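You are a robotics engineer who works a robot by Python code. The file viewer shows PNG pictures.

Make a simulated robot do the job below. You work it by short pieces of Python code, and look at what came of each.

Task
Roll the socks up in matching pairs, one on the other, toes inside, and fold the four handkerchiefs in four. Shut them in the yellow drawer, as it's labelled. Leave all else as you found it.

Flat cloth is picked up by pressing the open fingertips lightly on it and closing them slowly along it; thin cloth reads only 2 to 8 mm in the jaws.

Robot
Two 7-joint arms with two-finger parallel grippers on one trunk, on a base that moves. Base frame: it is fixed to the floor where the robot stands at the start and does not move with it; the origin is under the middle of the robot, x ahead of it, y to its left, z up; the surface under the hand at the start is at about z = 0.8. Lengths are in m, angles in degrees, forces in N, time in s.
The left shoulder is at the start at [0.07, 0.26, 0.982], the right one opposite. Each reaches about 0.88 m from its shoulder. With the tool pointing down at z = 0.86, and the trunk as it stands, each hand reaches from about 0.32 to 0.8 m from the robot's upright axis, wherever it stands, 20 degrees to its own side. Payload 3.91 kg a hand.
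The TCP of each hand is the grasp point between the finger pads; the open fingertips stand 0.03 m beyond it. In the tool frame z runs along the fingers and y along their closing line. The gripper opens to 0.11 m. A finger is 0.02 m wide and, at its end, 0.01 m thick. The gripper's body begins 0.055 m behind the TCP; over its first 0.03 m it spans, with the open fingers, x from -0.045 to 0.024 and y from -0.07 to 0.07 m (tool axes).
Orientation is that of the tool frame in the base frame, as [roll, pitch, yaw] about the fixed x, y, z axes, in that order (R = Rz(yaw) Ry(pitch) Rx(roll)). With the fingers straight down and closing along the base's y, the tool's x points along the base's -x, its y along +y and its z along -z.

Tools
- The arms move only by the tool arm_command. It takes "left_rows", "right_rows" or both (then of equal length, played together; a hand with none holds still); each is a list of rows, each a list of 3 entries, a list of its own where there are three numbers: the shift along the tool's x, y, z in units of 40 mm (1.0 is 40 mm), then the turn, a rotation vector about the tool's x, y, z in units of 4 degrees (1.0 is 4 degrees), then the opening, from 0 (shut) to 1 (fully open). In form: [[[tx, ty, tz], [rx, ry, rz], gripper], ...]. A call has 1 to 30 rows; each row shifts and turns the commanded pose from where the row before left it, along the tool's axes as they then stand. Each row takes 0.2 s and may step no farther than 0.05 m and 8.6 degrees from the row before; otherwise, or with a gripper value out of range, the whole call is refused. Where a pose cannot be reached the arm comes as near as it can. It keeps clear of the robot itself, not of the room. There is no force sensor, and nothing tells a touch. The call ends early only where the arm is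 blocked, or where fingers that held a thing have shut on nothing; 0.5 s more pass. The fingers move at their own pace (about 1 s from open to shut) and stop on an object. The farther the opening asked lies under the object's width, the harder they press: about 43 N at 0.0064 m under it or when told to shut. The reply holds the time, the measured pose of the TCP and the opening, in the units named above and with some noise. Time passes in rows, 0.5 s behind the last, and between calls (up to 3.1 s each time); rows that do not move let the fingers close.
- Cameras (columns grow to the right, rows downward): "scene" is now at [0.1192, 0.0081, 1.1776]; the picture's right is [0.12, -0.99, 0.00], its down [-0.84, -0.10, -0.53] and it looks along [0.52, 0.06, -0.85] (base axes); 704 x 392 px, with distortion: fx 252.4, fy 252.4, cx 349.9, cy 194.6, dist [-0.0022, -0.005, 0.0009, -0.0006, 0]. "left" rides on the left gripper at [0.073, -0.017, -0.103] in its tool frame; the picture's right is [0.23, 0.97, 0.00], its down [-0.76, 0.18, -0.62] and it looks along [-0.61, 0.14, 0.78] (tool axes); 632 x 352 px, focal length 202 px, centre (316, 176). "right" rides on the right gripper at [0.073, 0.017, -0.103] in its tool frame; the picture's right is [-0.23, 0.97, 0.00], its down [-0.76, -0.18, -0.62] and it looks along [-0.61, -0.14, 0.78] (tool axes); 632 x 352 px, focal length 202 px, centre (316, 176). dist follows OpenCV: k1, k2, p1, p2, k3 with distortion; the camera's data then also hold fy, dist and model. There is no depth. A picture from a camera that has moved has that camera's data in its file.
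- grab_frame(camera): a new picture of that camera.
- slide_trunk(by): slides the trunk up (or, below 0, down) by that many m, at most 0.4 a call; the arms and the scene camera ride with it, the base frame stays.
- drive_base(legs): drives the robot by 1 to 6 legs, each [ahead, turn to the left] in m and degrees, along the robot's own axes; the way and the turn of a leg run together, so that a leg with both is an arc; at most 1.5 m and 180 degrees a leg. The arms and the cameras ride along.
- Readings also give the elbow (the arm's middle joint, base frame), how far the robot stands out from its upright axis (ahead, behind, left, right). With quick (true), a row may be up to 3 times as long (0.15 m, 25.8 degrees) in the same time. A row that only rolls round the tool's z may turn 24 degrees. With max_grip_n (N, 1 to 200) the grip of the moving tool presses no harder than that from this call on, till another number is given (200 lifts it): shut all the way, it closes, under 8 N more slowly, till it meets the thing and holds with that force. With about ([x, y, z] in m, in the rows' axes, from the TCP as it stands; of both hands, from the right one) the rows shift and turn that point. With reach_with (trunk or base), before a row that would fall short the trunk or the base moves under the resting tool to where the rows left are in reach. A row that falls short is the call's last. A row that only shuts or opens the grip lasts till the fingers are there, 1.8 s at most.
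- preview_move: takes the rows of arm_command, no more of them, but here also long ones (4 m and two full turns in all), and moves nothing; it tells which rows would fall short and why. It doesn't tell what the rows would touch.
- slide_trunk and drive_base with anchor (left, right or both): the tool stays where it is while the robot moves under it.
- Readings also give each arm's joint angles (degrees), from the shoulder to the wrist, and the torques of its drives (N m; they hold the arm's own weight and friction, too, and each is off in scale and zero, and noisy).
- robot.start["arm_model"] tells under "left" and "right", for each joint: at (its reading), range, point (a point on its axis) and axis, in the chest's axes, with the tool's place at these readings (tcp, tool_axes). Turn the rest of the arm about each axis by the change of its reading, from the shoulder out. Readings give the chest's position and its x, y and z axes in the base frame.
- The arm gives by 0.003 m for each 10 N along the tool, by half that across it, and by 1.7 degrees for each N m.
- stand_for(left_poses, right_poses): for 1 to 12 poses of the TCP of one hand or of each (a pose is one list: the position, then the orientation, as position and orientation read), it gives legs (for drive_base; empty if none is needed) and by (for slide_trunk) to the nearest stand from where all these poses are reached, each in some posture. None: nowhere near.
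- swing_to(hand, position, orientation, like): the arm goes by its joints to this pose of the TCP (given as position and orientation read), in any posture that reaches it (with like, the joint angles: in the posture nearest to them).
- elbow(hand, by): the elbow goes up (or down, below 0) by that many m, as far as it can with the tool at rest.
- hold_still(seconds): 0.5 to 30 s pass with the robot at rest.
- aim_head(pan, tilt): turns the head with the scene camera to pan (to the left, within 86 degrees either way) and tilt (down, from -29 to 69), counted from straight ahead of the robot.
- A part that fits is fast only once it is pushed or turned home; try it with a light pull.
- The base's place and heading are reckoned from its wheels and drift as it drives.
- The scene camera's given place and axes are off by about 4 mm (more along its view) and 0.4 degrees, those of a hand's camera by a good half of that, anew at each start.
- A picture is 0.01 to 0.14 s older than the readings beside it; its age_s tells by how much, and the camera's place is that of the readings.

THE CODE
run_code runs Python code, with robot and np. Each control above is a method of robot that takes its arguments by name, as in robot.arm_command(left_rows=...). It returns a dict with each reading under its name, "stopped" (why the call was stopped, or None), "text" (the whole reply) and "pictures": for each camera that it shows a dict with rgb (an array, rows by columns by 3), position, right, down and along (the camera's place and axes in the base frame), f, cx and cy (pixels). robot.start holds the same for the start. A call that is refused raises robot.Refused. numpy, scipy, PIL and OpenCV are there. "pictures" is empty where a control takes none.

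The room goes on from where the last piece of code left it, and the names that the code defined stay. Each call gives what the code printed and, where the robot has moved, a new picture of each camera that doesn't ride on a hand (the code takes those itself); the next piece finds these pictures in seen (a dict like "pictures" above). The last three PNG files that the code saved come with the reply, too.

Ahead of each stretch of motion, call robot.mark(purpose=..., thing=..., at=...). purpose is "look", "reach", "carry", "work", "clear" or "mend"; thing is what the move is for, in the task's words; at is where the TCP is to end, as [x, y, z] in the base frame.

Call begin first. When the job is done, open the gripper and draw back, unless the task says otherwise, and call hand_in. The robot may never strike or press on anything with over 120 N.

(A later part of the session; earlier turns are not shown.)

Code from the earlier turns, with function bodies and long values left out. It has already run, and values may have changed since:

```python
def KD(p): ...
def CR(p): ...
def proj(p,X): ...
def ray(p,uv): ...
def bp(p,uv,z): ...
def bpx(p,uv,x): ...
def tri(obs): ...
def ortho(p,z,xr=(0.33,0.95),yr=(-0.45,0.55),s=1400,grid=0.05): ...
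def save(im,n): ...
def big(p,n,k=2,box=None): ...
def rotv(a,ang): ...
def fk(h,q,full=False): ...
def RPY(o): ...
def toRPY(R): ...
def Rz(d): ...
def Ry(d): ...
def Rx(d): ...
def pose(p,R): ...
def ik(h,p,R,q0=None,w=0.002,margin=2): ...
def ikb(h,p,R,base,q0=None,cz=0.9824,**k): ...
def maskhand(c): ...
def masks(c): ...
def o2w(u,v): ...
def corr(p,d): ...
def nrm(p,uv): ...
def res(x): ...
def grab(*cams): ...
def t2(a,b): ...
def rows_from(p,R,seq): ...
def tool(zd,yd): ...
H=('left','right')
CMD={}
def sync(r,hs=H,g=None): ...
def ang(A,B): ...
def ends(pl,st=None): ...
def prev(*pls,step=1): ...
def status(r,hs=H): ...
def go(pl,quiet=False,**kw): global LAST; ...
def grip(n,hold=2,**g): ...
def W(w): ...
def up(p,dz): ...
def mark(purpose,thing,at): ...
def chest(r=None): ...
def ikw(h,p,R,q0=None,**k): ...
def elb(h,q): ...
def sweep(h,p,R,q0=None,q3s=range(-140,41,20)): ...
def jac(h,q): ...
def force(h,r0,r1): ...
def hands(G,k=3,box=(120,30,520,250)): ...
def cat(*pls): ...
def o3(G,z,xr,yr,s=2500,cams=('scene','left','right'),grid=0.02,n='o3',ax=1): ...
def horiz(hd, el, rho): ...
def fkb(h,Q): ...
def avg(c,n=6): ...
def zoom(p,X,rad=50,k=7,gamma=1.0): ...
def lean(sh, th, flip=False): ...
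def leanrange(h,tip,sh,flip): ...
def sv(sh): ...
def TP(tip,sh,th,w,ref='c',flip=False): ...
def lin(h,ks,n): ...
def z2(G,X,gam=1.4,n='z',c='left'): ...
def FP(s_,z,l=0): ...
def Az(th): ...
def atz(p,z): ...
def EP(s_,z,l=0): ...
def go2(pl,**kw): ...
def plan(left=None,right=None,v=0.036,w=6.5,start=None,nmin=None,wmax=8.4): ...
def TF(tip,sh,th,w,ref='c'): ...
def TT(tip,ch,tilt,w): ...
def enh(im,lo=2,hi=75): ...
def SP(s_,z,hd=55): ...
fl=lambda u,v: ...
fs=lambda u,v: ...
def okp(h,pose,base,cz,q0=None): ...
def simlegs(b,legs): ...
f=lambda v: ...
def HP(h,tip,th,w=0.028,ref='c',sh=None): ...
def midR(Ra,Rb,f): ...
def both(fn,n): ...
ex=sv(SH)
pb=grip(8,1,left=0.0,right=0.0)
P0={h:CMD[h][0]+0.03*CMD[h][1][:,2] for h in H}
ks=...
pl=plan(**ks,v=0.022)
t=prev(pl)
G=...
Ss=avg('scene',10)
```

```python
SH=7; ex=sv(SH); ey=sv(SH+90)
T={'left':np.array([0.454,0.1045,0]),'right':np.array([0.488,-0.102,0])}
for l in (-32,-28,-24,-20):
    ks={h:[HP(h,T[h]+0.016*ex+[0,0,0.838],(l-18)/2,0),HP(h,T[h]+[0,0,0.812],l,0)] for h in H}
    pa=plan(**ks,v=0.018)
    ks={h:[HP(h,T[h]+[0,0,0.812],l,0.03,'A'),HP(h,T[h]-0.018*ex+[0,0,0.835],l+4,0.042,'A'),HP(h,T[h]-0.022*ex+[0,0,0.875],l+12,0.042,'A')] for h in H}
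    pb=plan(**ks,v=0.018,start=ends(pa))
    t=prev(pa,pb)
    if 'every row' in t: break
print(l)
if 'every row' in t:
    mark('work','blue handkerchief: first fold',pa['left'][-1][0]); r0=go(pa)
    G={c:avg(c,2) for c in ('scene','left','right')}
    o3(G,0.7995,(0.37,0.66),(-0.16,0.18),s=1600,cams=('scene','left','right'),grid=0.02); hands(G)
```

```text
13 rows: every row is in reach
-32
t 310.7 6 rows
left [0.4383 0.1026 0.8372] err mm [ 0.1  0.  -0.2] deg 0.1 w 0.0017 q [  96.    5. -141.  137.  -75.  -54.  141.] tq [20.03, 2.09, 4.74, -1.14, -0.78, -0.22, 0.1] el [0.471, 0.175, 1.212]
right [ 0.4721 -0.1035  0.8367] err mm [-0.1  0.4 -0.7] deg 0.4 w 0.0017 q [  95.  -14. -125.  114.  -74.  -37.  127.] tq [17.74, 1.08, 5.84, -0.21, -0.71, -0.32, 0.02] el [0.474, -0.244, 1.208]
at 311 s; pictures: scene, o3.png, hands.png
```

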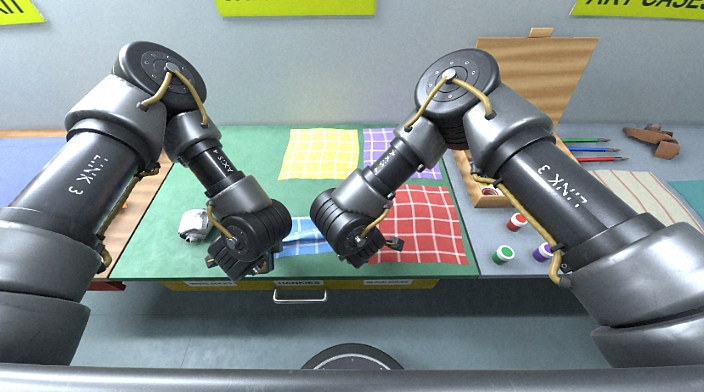

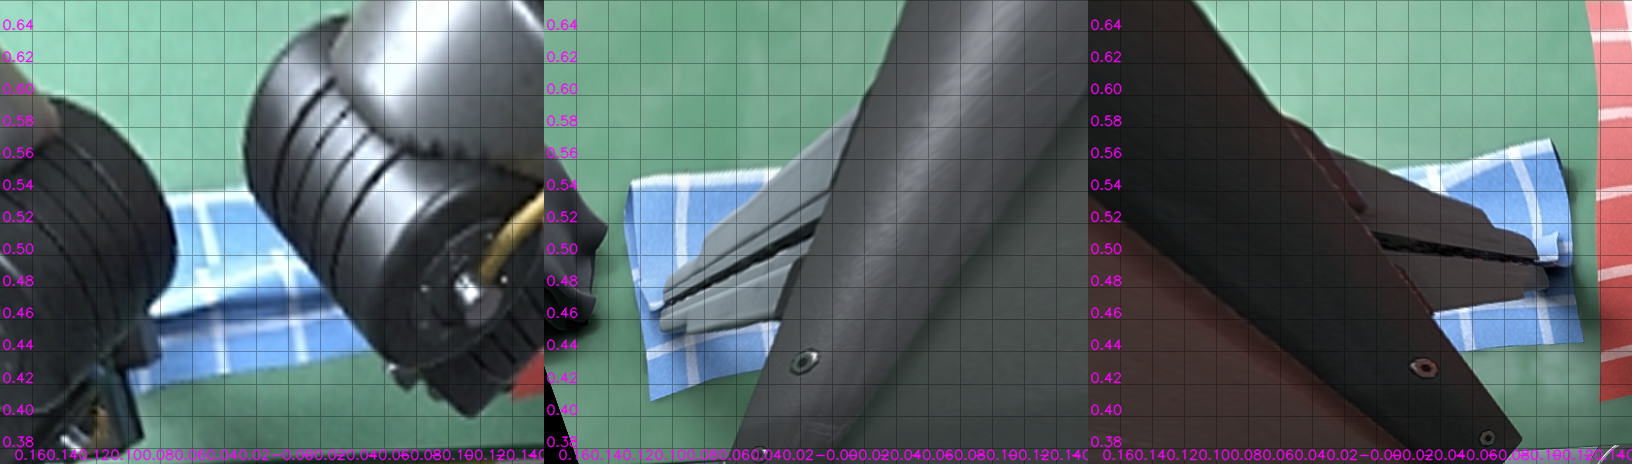

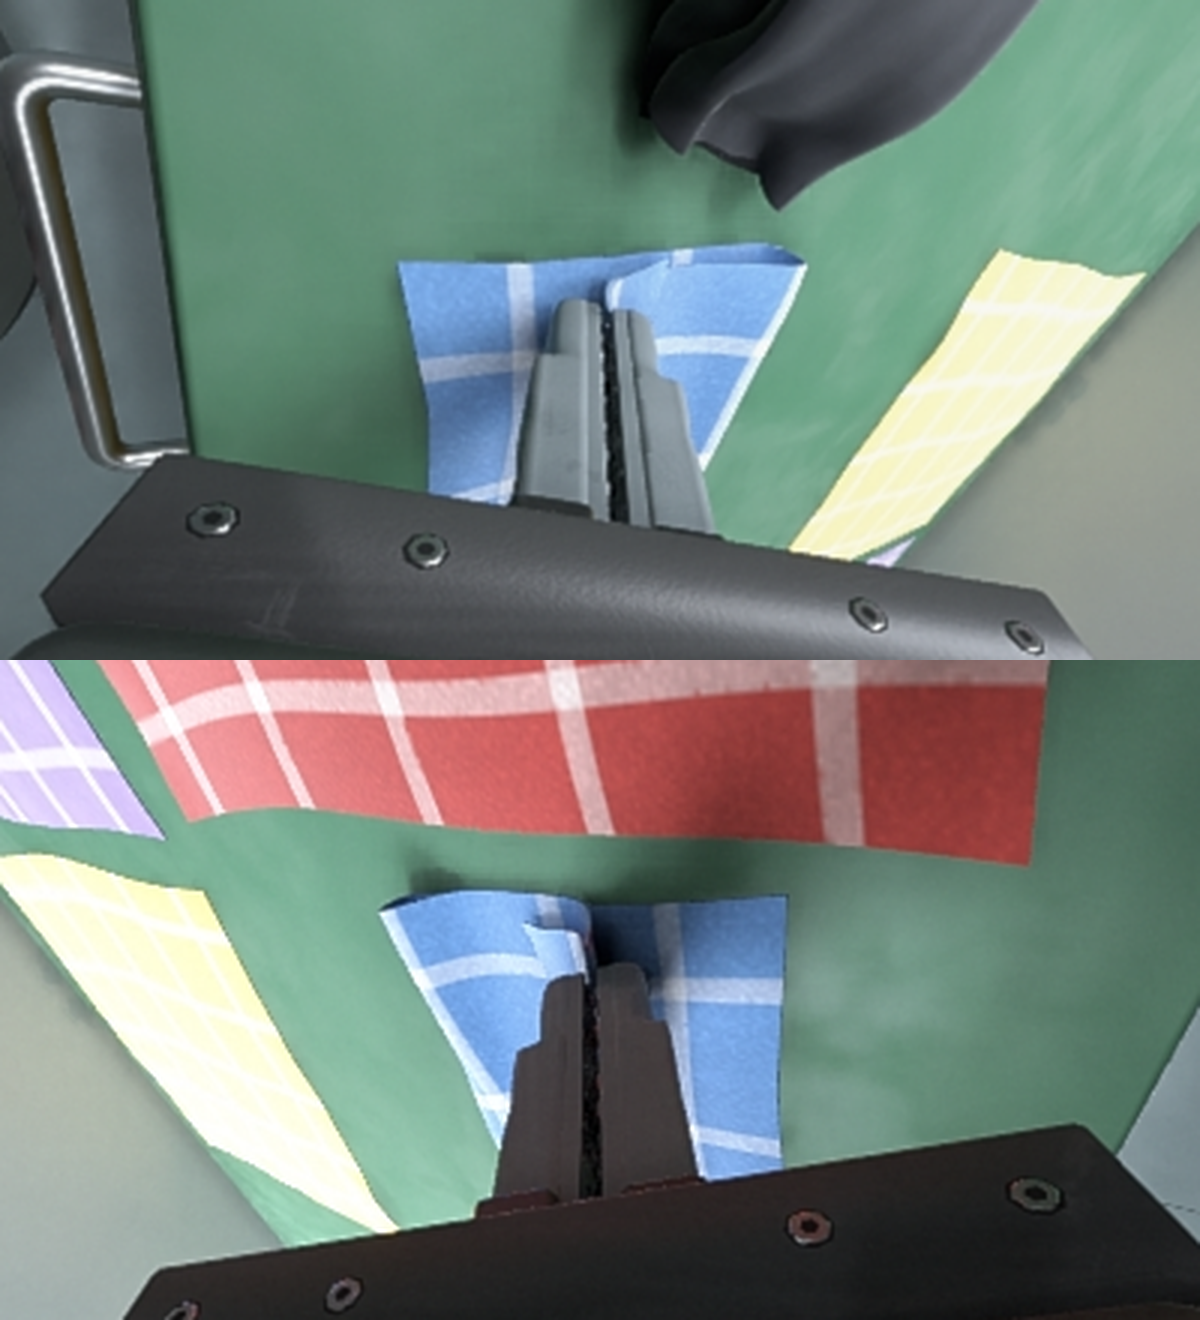

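```python
mark('clear','blue handkerchief',pb['left'][-1][0]); r0=go(pb)
G={c:avg(c,2) for c in ('scene','left','right')}
o3(G,0.7995,(0.37,0.66),(-0.16,0.18),s=1600,cams=('scene','left','right'),grid=0.02); hands(G)
```

```text
t 312.6 7 rows
left [0.4409 0.1023 0.9108] err mm [-0.7 -0.7  0.4] deg 0.1 w 0.0419 q [ 109.   20. -128.  140.  -65.  -28.  118.] tq [20.12, 1.33, 6.91, -2.12, -0.43, -0.32, 0.09] el [0.438, 0.263, 1.298]
right [ 0.4757 -0.1033  0.9101] err mm [ 0.1  0.2 -0.3] deg 0.1 w 0.0426 q [ 103.   -5. -113.  116.  -71.  -16.  116.] tq [17.54, 2.25, 6.26, -0.86, -0.2, -0.23, -0.04] el [0.482, -0.297, 1.271]
at 313 s; pictures: scene, o3.png, hands.png
```

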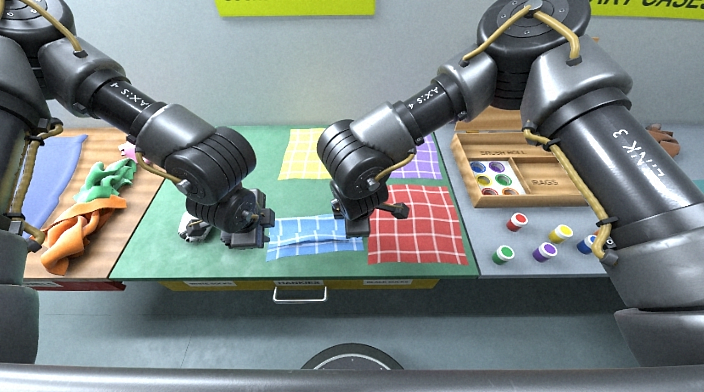

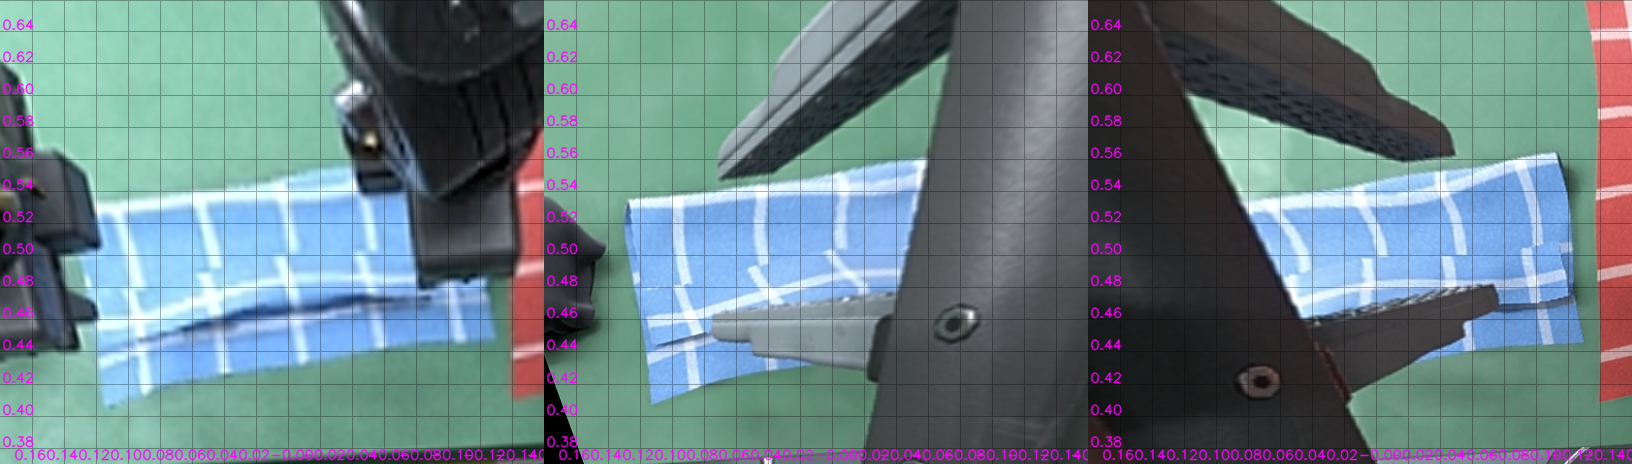

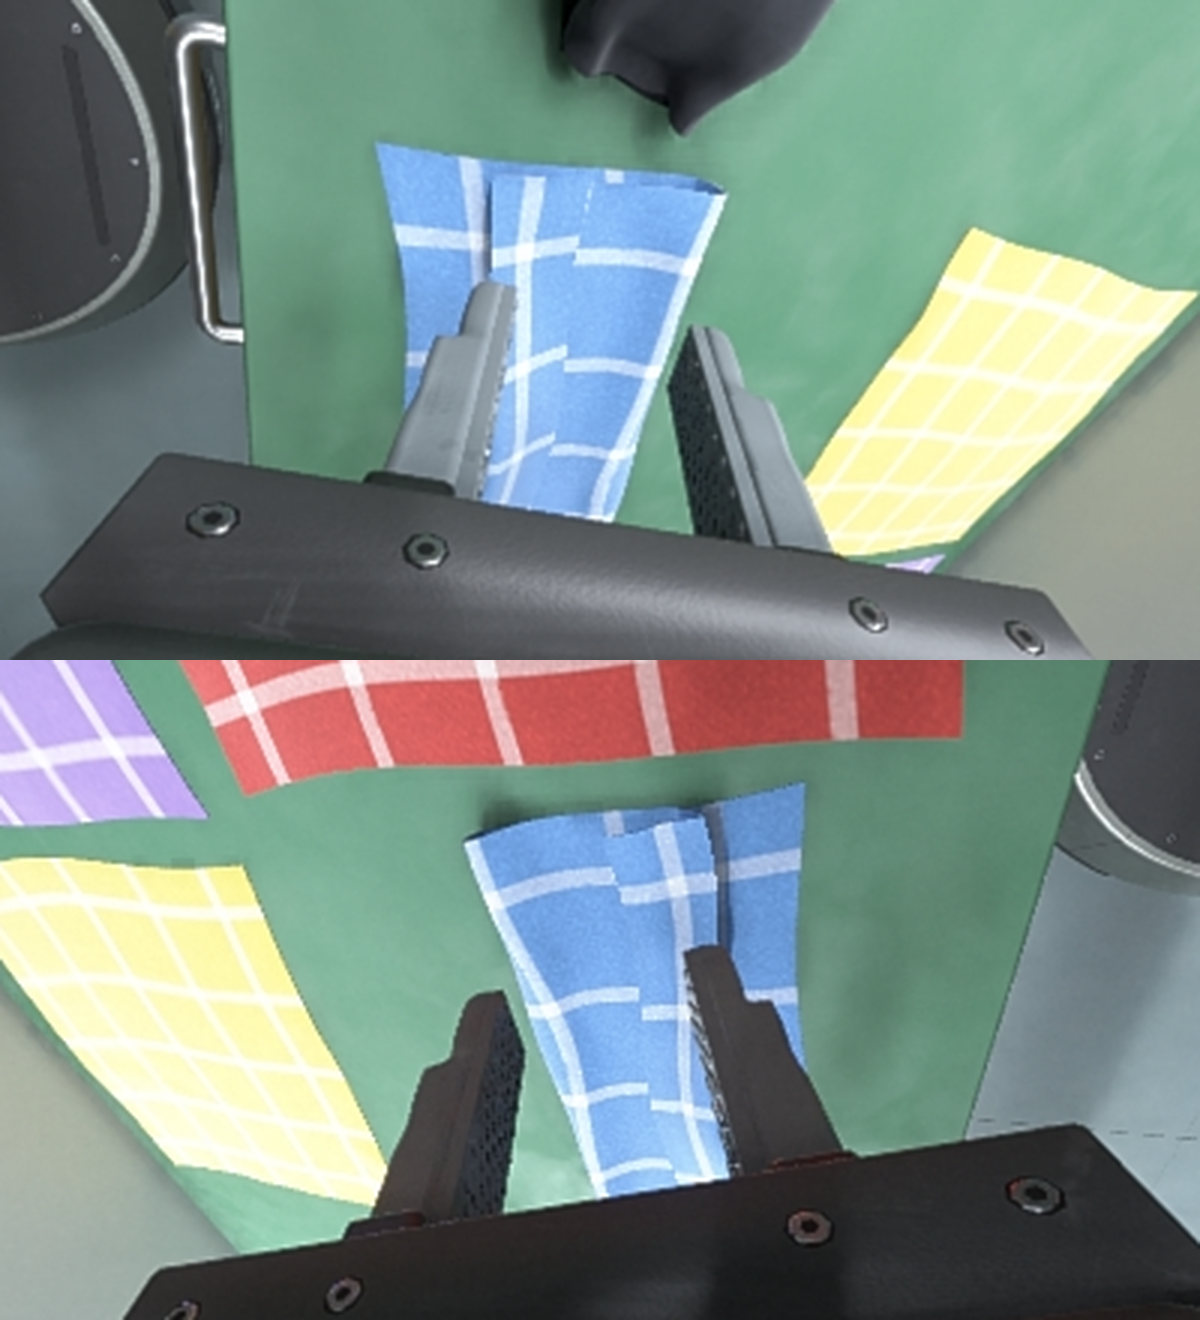

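```python
SH=6.5; ex=sv(SH); ey=sv(SH+90)
C={'left':np.array([0.532,0.108,0]),'right':np.array([0.555,-0.096,0])}
ks={h:[HP(h,C[h]-0.010*ex+[0,0,0.830],-3,0.038,'B'),HP(h,C[h]-0.008*ex+[0,0,0.808],0,0.038,'B'),HP(h,C[h]-0.008*ex+[0,0,0.8014],0,0.038,'B')] for h in H}
pa=plan(**ks,v=0.025,nmin=[1,2,2.5])
t=prev(pa)
if 'every row' in t:
    mark('mend','blue handkerchief: open out the turned-back hem',pa['left'][-1][0]); r1=go(pa)
    G=grab('left','right'); hands(G)
```

```text
9 rows: every row is in reach
t 315.1 9 rows
left [0.5052 0.1048 0.8319] err mm [ 0.  -0.1  0.5] deg 0.1 w 0.038 q [  96.   24. -124.  107.  -59.   -3.   83.] tq [22.62, 1.91, 8.31, -2.12, -0.22, 0.16, 0.12] el [0.441, 0.293, 1.221]
right [ 0.5283 -0.0983  0.8322] err mm [0.1 0.8 0.8] deg 0.2 w 0.0366 q [  93.   -4. -117.   85.  -63.    5.   86.] tq [19.38, 0.08, 5.6, -1.43, 0.14, -0.19, -0.01] el [0.491, -0.306, 1.203]
at 315 s; pictures: scene, hands.png
```

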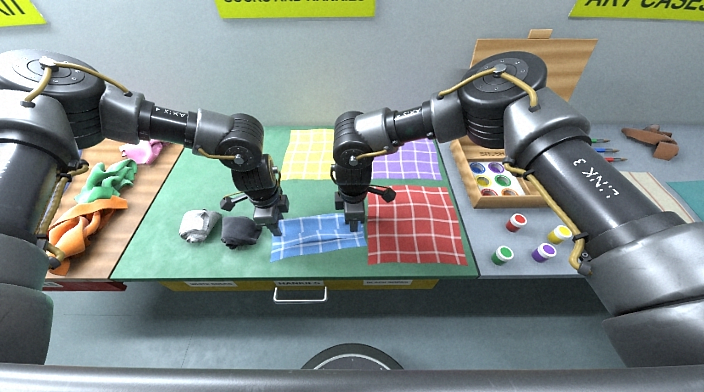

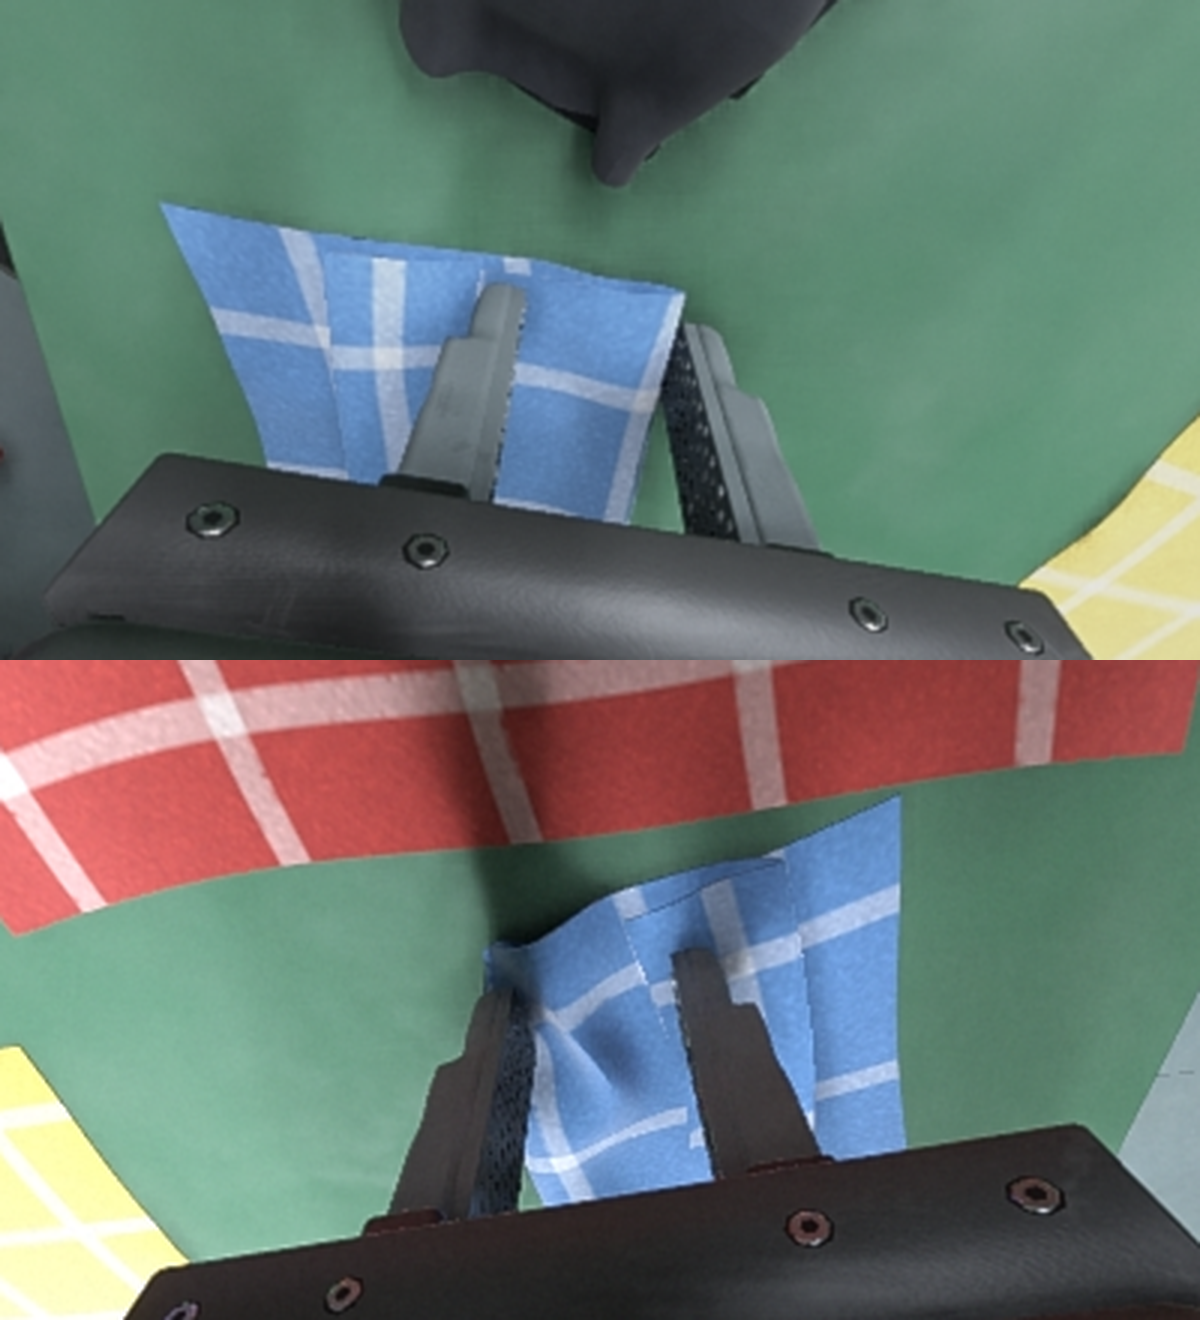

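```python
G={c:avg(c,4) for c in ('scene','left','right')}
o3(G,0.7995,(0.37,0.60),(-0.16,0.16),s=1700,cams=('scene','left','right'),grid=0.02)
save(np.hstack([zoom(G['left'],[0.49,0.11,0.8],100,4),zoom(G['right'],[0.51,-0.10,0.8],100,4)]),'z')
```

```text
box (198, 27, 398, 227) k 4
box (242, 38, 442, 238) k 4
at 315 s; pictures: o3.png, z.png
```

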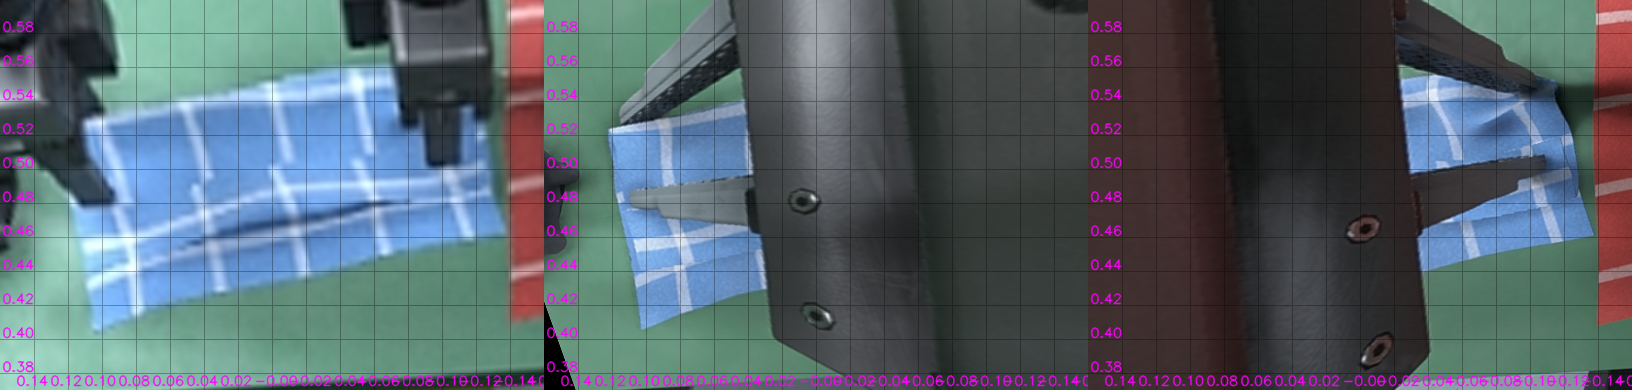

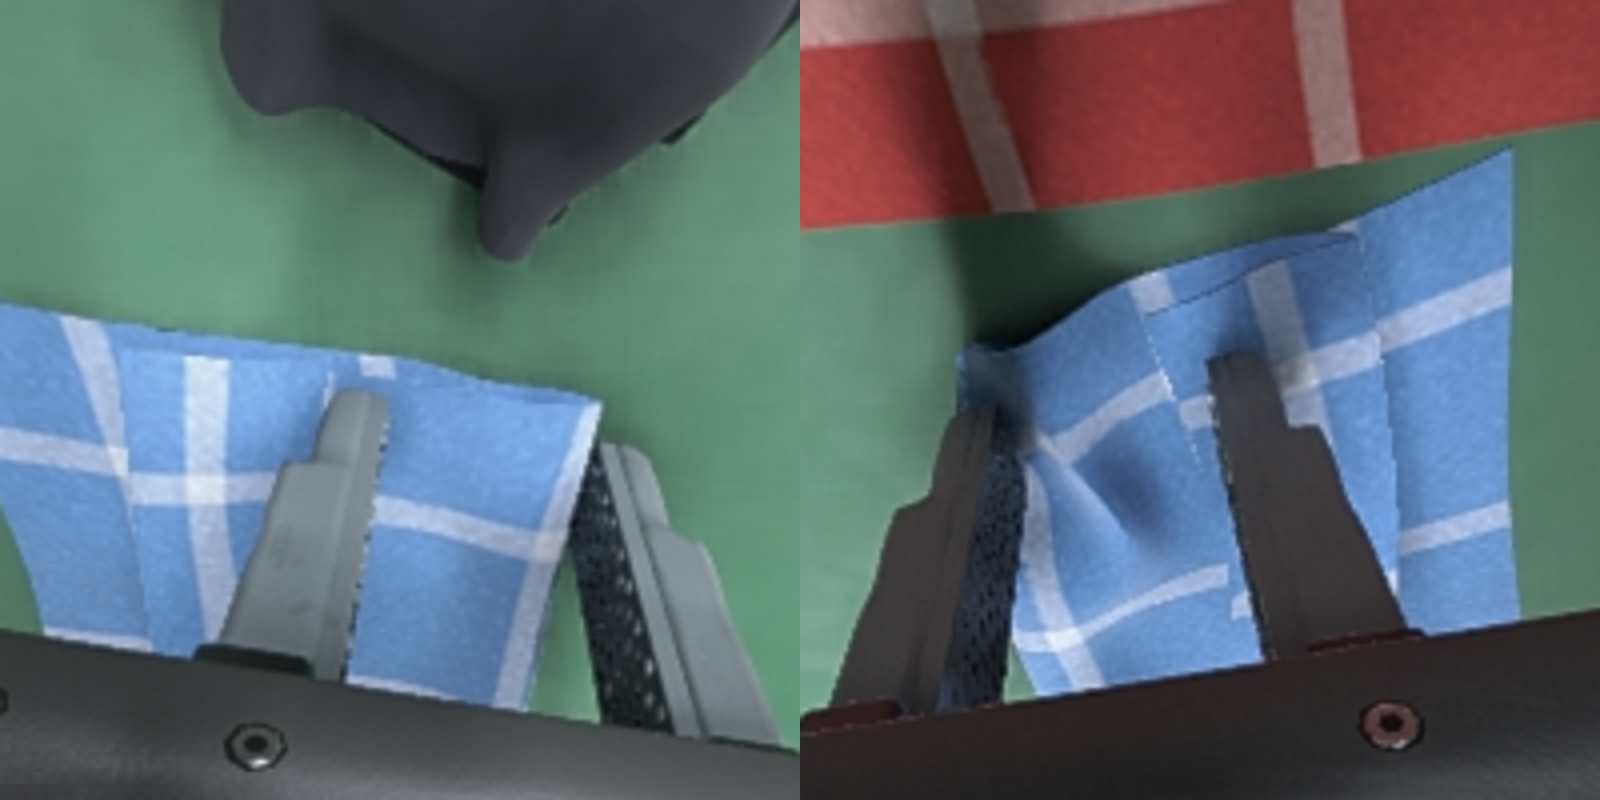

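```python
h='right'
pl=lin(h,[HP(h,C[h]-0.008*ex+[0,0,0.8016],0,0.082,'B')],[7])
mark('mend','blue handkerchief: smooth out the hem',pl[h][-1][0]); r1=go(pl)
G={c:avg(c,2) for c in ('scene','left','right')}
o3(G,0.7995,(0.37,0.60),(-0.16,0.16),s=1700,cams=('scene','left','right'),grid=0.02)
save(np.hstack([zoom(G['left'],[0.49,0.11,0.8],100,4),zoom(G['right'],[0.50,-0.10,0.8],100,4)]),'z')
```

```text
t 316.8 7 rows
right [ 0.5071 -0.1008  0.832 ] err mm [0.8 0.7 0.4] deg 0.2 w 0.0818 q [  92.   -3. -116.   90.  -64.    2.   90.] tq [18.49, 0.31, 6.03, 0.18, -0.14, 0.01, -0.03] el [0.492, -0.311, 1.202]
box (198, 27, 398, 227) k 4
box (227, 43, 427, 243) k 4
at 317 s; pictures: scene, o3.png, z.png
```

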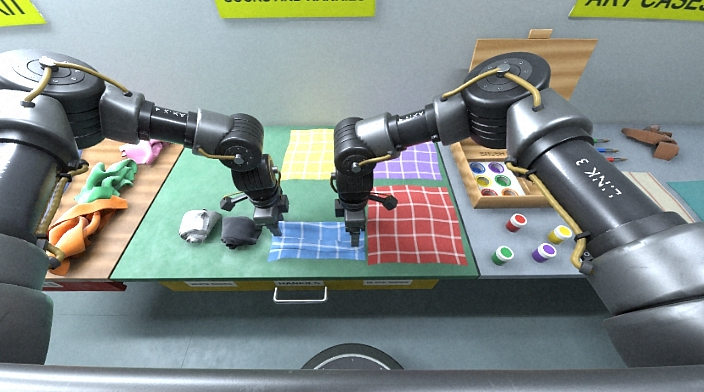

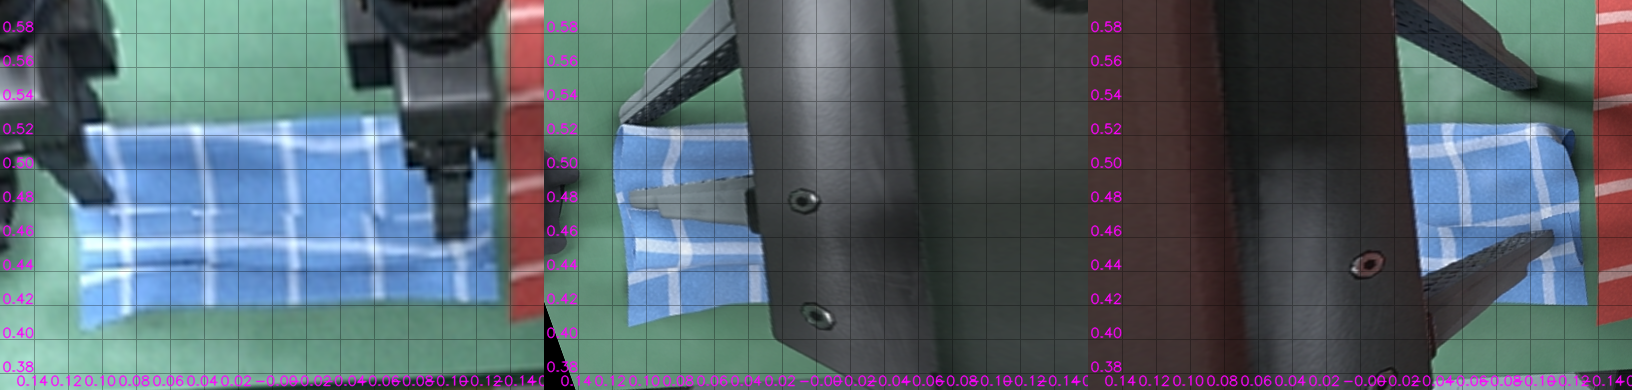

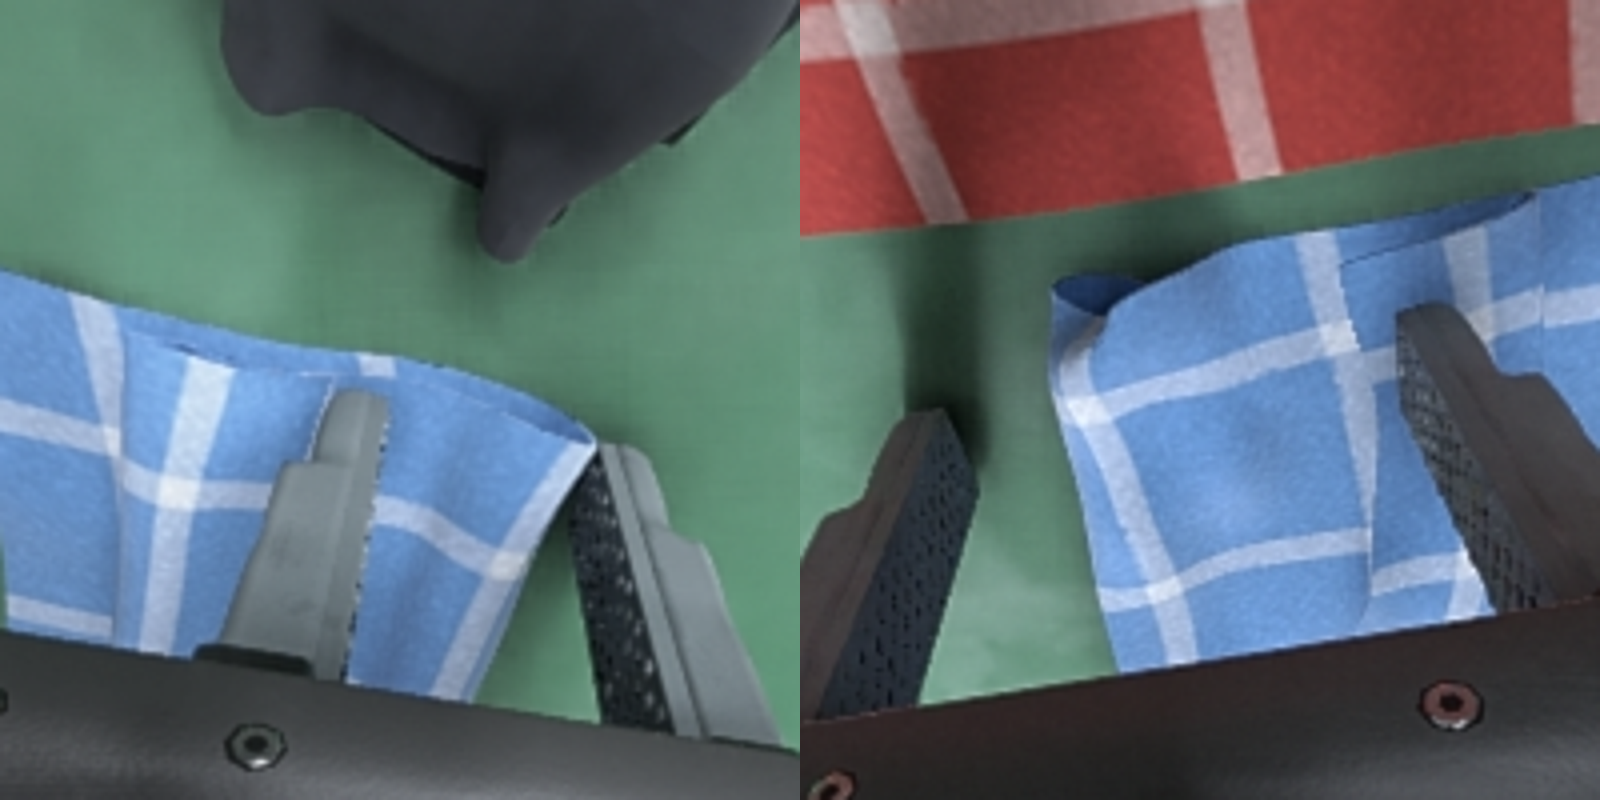

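```python
h='right'; SH=2; ex=sv(SH); ey=sv(SH+90)
Bp=np.array([0.526,-0.096,0])
pl=lin(h,[HP(h,[0.544,-0.097,0.812],0,0.08,'B',sh=5),HP(h,Bp+[0,0,0.816],0,0.038,'B'),HP(h,Bp+[0,0,0.8015],0,0.038,'B')],[2,4,4])
mark('mend','blue handkerchief: take it by the fold',pl[h][-1][0]); r1=go(pl)
G=grab('left','right'); hands(G)
```

```text
t 319.1 10 rows
right [ 0.5079 -0.0962  0.8317] err mm [0.9 0.5 0.2] deg 0.1 w 0.038 q [  92.   -4. -116.   89.  -65.    2.   94.] tq [19.62, 0.13, 6.54, -0.66, 0.14, -0.12, 0.02] el [0.492, -0.308, 1.198]
at 319 s; pictures: scene, hands.png
```

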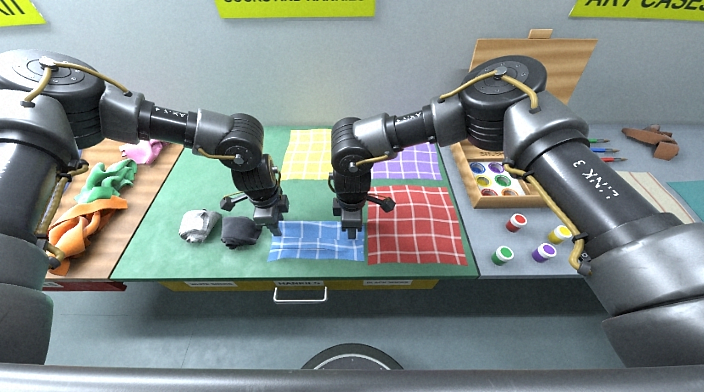

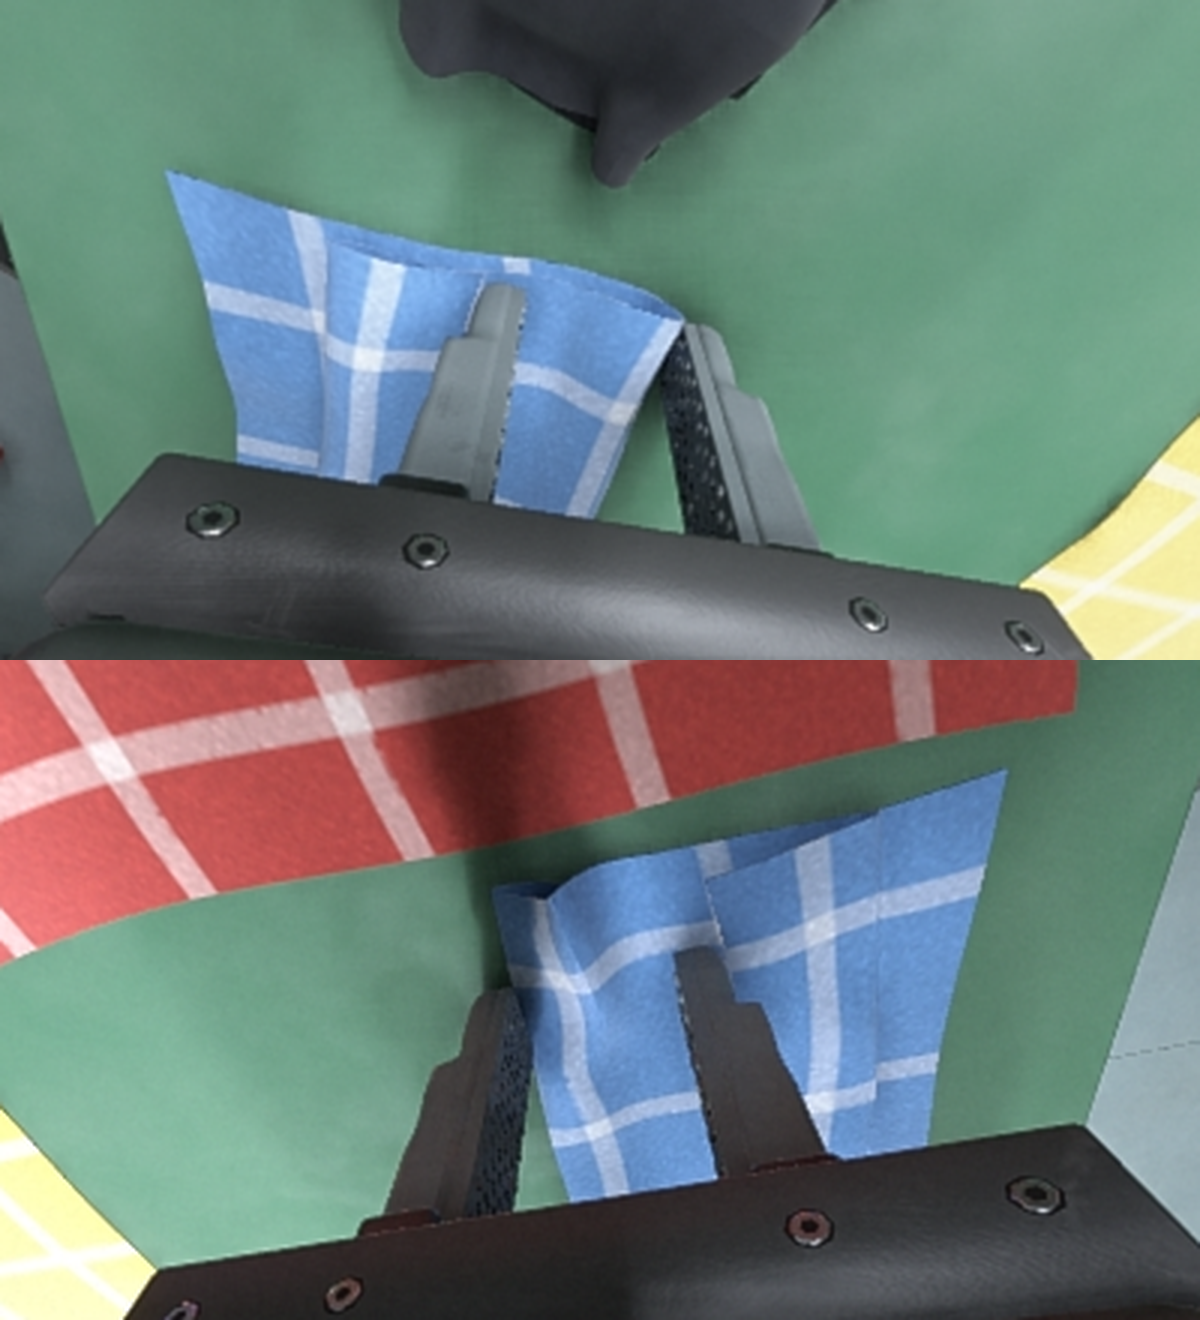

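```python
CMDr=CMD['right']; CMDl=CMD['left']
pb={'left':[(CMDl[0]-[0,0,0.0002],CMDl[1],CMDl[2]*(1-min(1,(i+1)/8))) for i in range(9)],'right':[(CMDr[0]-[0,0,0.0006],CMDr[1],CMDr[2]*(1-min(1,(i+1)/8))) for i in range(9)]}
mark('mend','blue handkerchief: take it by the fold',pb['left'][-1][0]); r2=go(pb)
G=grab('left','right'); hands(G)
```

```text
t 323.1 9 rows
left [0.505  0.1049 0.8319] err mm [-0.2 -0.   0.7] deg 0.2 w 0.0026 q [  96.   25. -124.  107.  -59.   -3.   83.] tq [22.44, 2.01, 7.9, -2.51, -0.2, 0.1, 0.13] el [0.4399, 0.294, 1.221]
right [ 0.5076 -0.0959  0.8317] err mm [0.6 0.8 0.8] deg 0.3 w 0.0017 q [  92.   -4. -115.   89.  -65.    2.   94.] tq [19.19, 0.41, 6.0, -0.75, 0.04, 0.0, 0.02] el [0.492, -0.307, 1.198]
at 323 s; pictures: scene, hands.png
```

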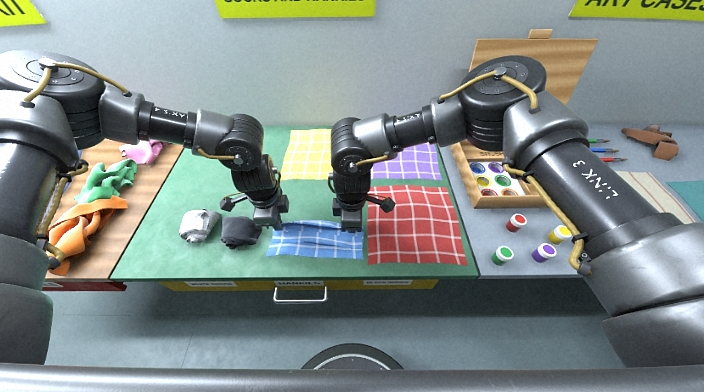

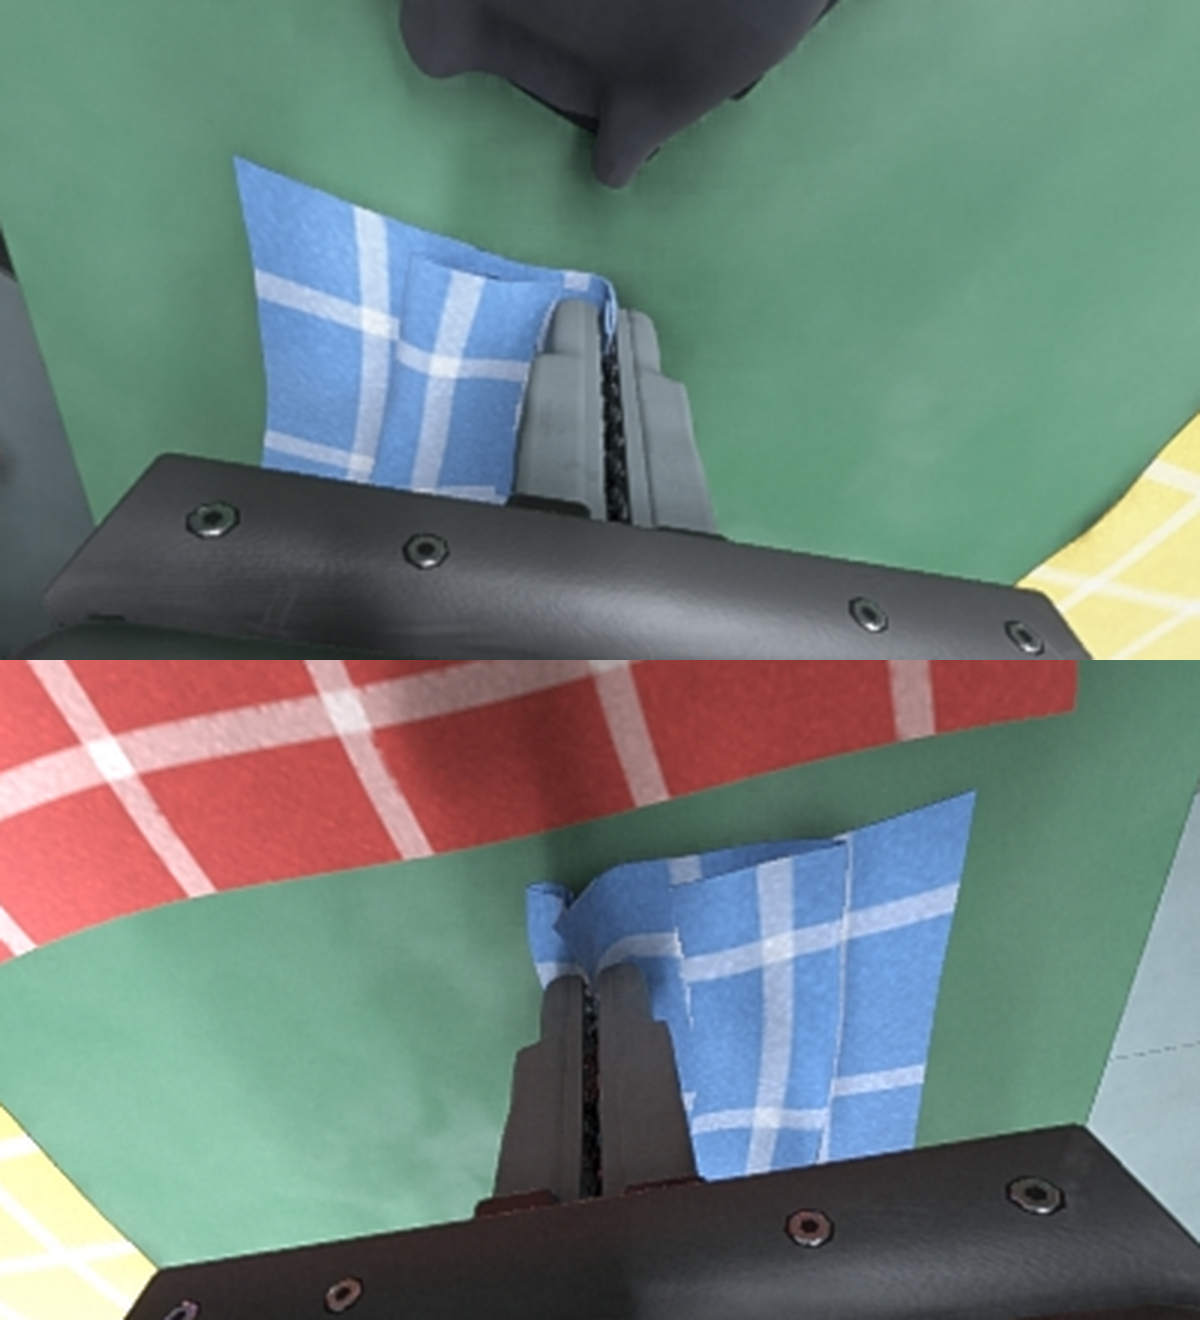

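```python
P0={h:CMD[h][0]+0.03*CMD[h][1][:,2] for h in H}; shs={'left':6.5,'right':2}
ks={h:[HP(h,atz(P0[h]-0.008*ex,0.832),-4,0,sh=shs[h]),HP(h,atz(P0[h]-0.036*ex,0.868),-8,0,sh=shs[h])] for h in H}
pl=plan(**ks,v=0.02)
t=prev(pl)
if 'every row' in t:
    mark('mend','blue handkerchief: let the hem fall open',ks['left'][-1][0]); r0=go(pl)
    G={c:avg(c,3) for c in ('scene','left','right')}
    big(G['scene'],'s',7,(245,185,385,270)); hands(G)
```

```text
6 rows: every row is in reach
t 324.9 6 rows
left [0.4652 0.1032 0.8981] err mm [ 0.2 -0.   0.4] deg 0.3 w 0.0026 q [ 104.   27. -120.  126.  -64.  -11.   99.] tq [21.58, 0.89, 8.38, -2.52, -0.2, -0.05, 0.17] el [0.428, 0.307, 1.27]
right [ 0.468  -0.098   0.8975] err mm [ 1.1  0.1 -0.2] deg 0.2 w 0.0017 q [  99.   -3. -110.  108.  -71.   -5.  111.] tq [18.64, 0.92, 6.7, -0.98, -0.02, -0.18, 0.01] el [0.489, -0.309, 1.248]
at 325 s; pictures: scene, s.png, hands.png
```

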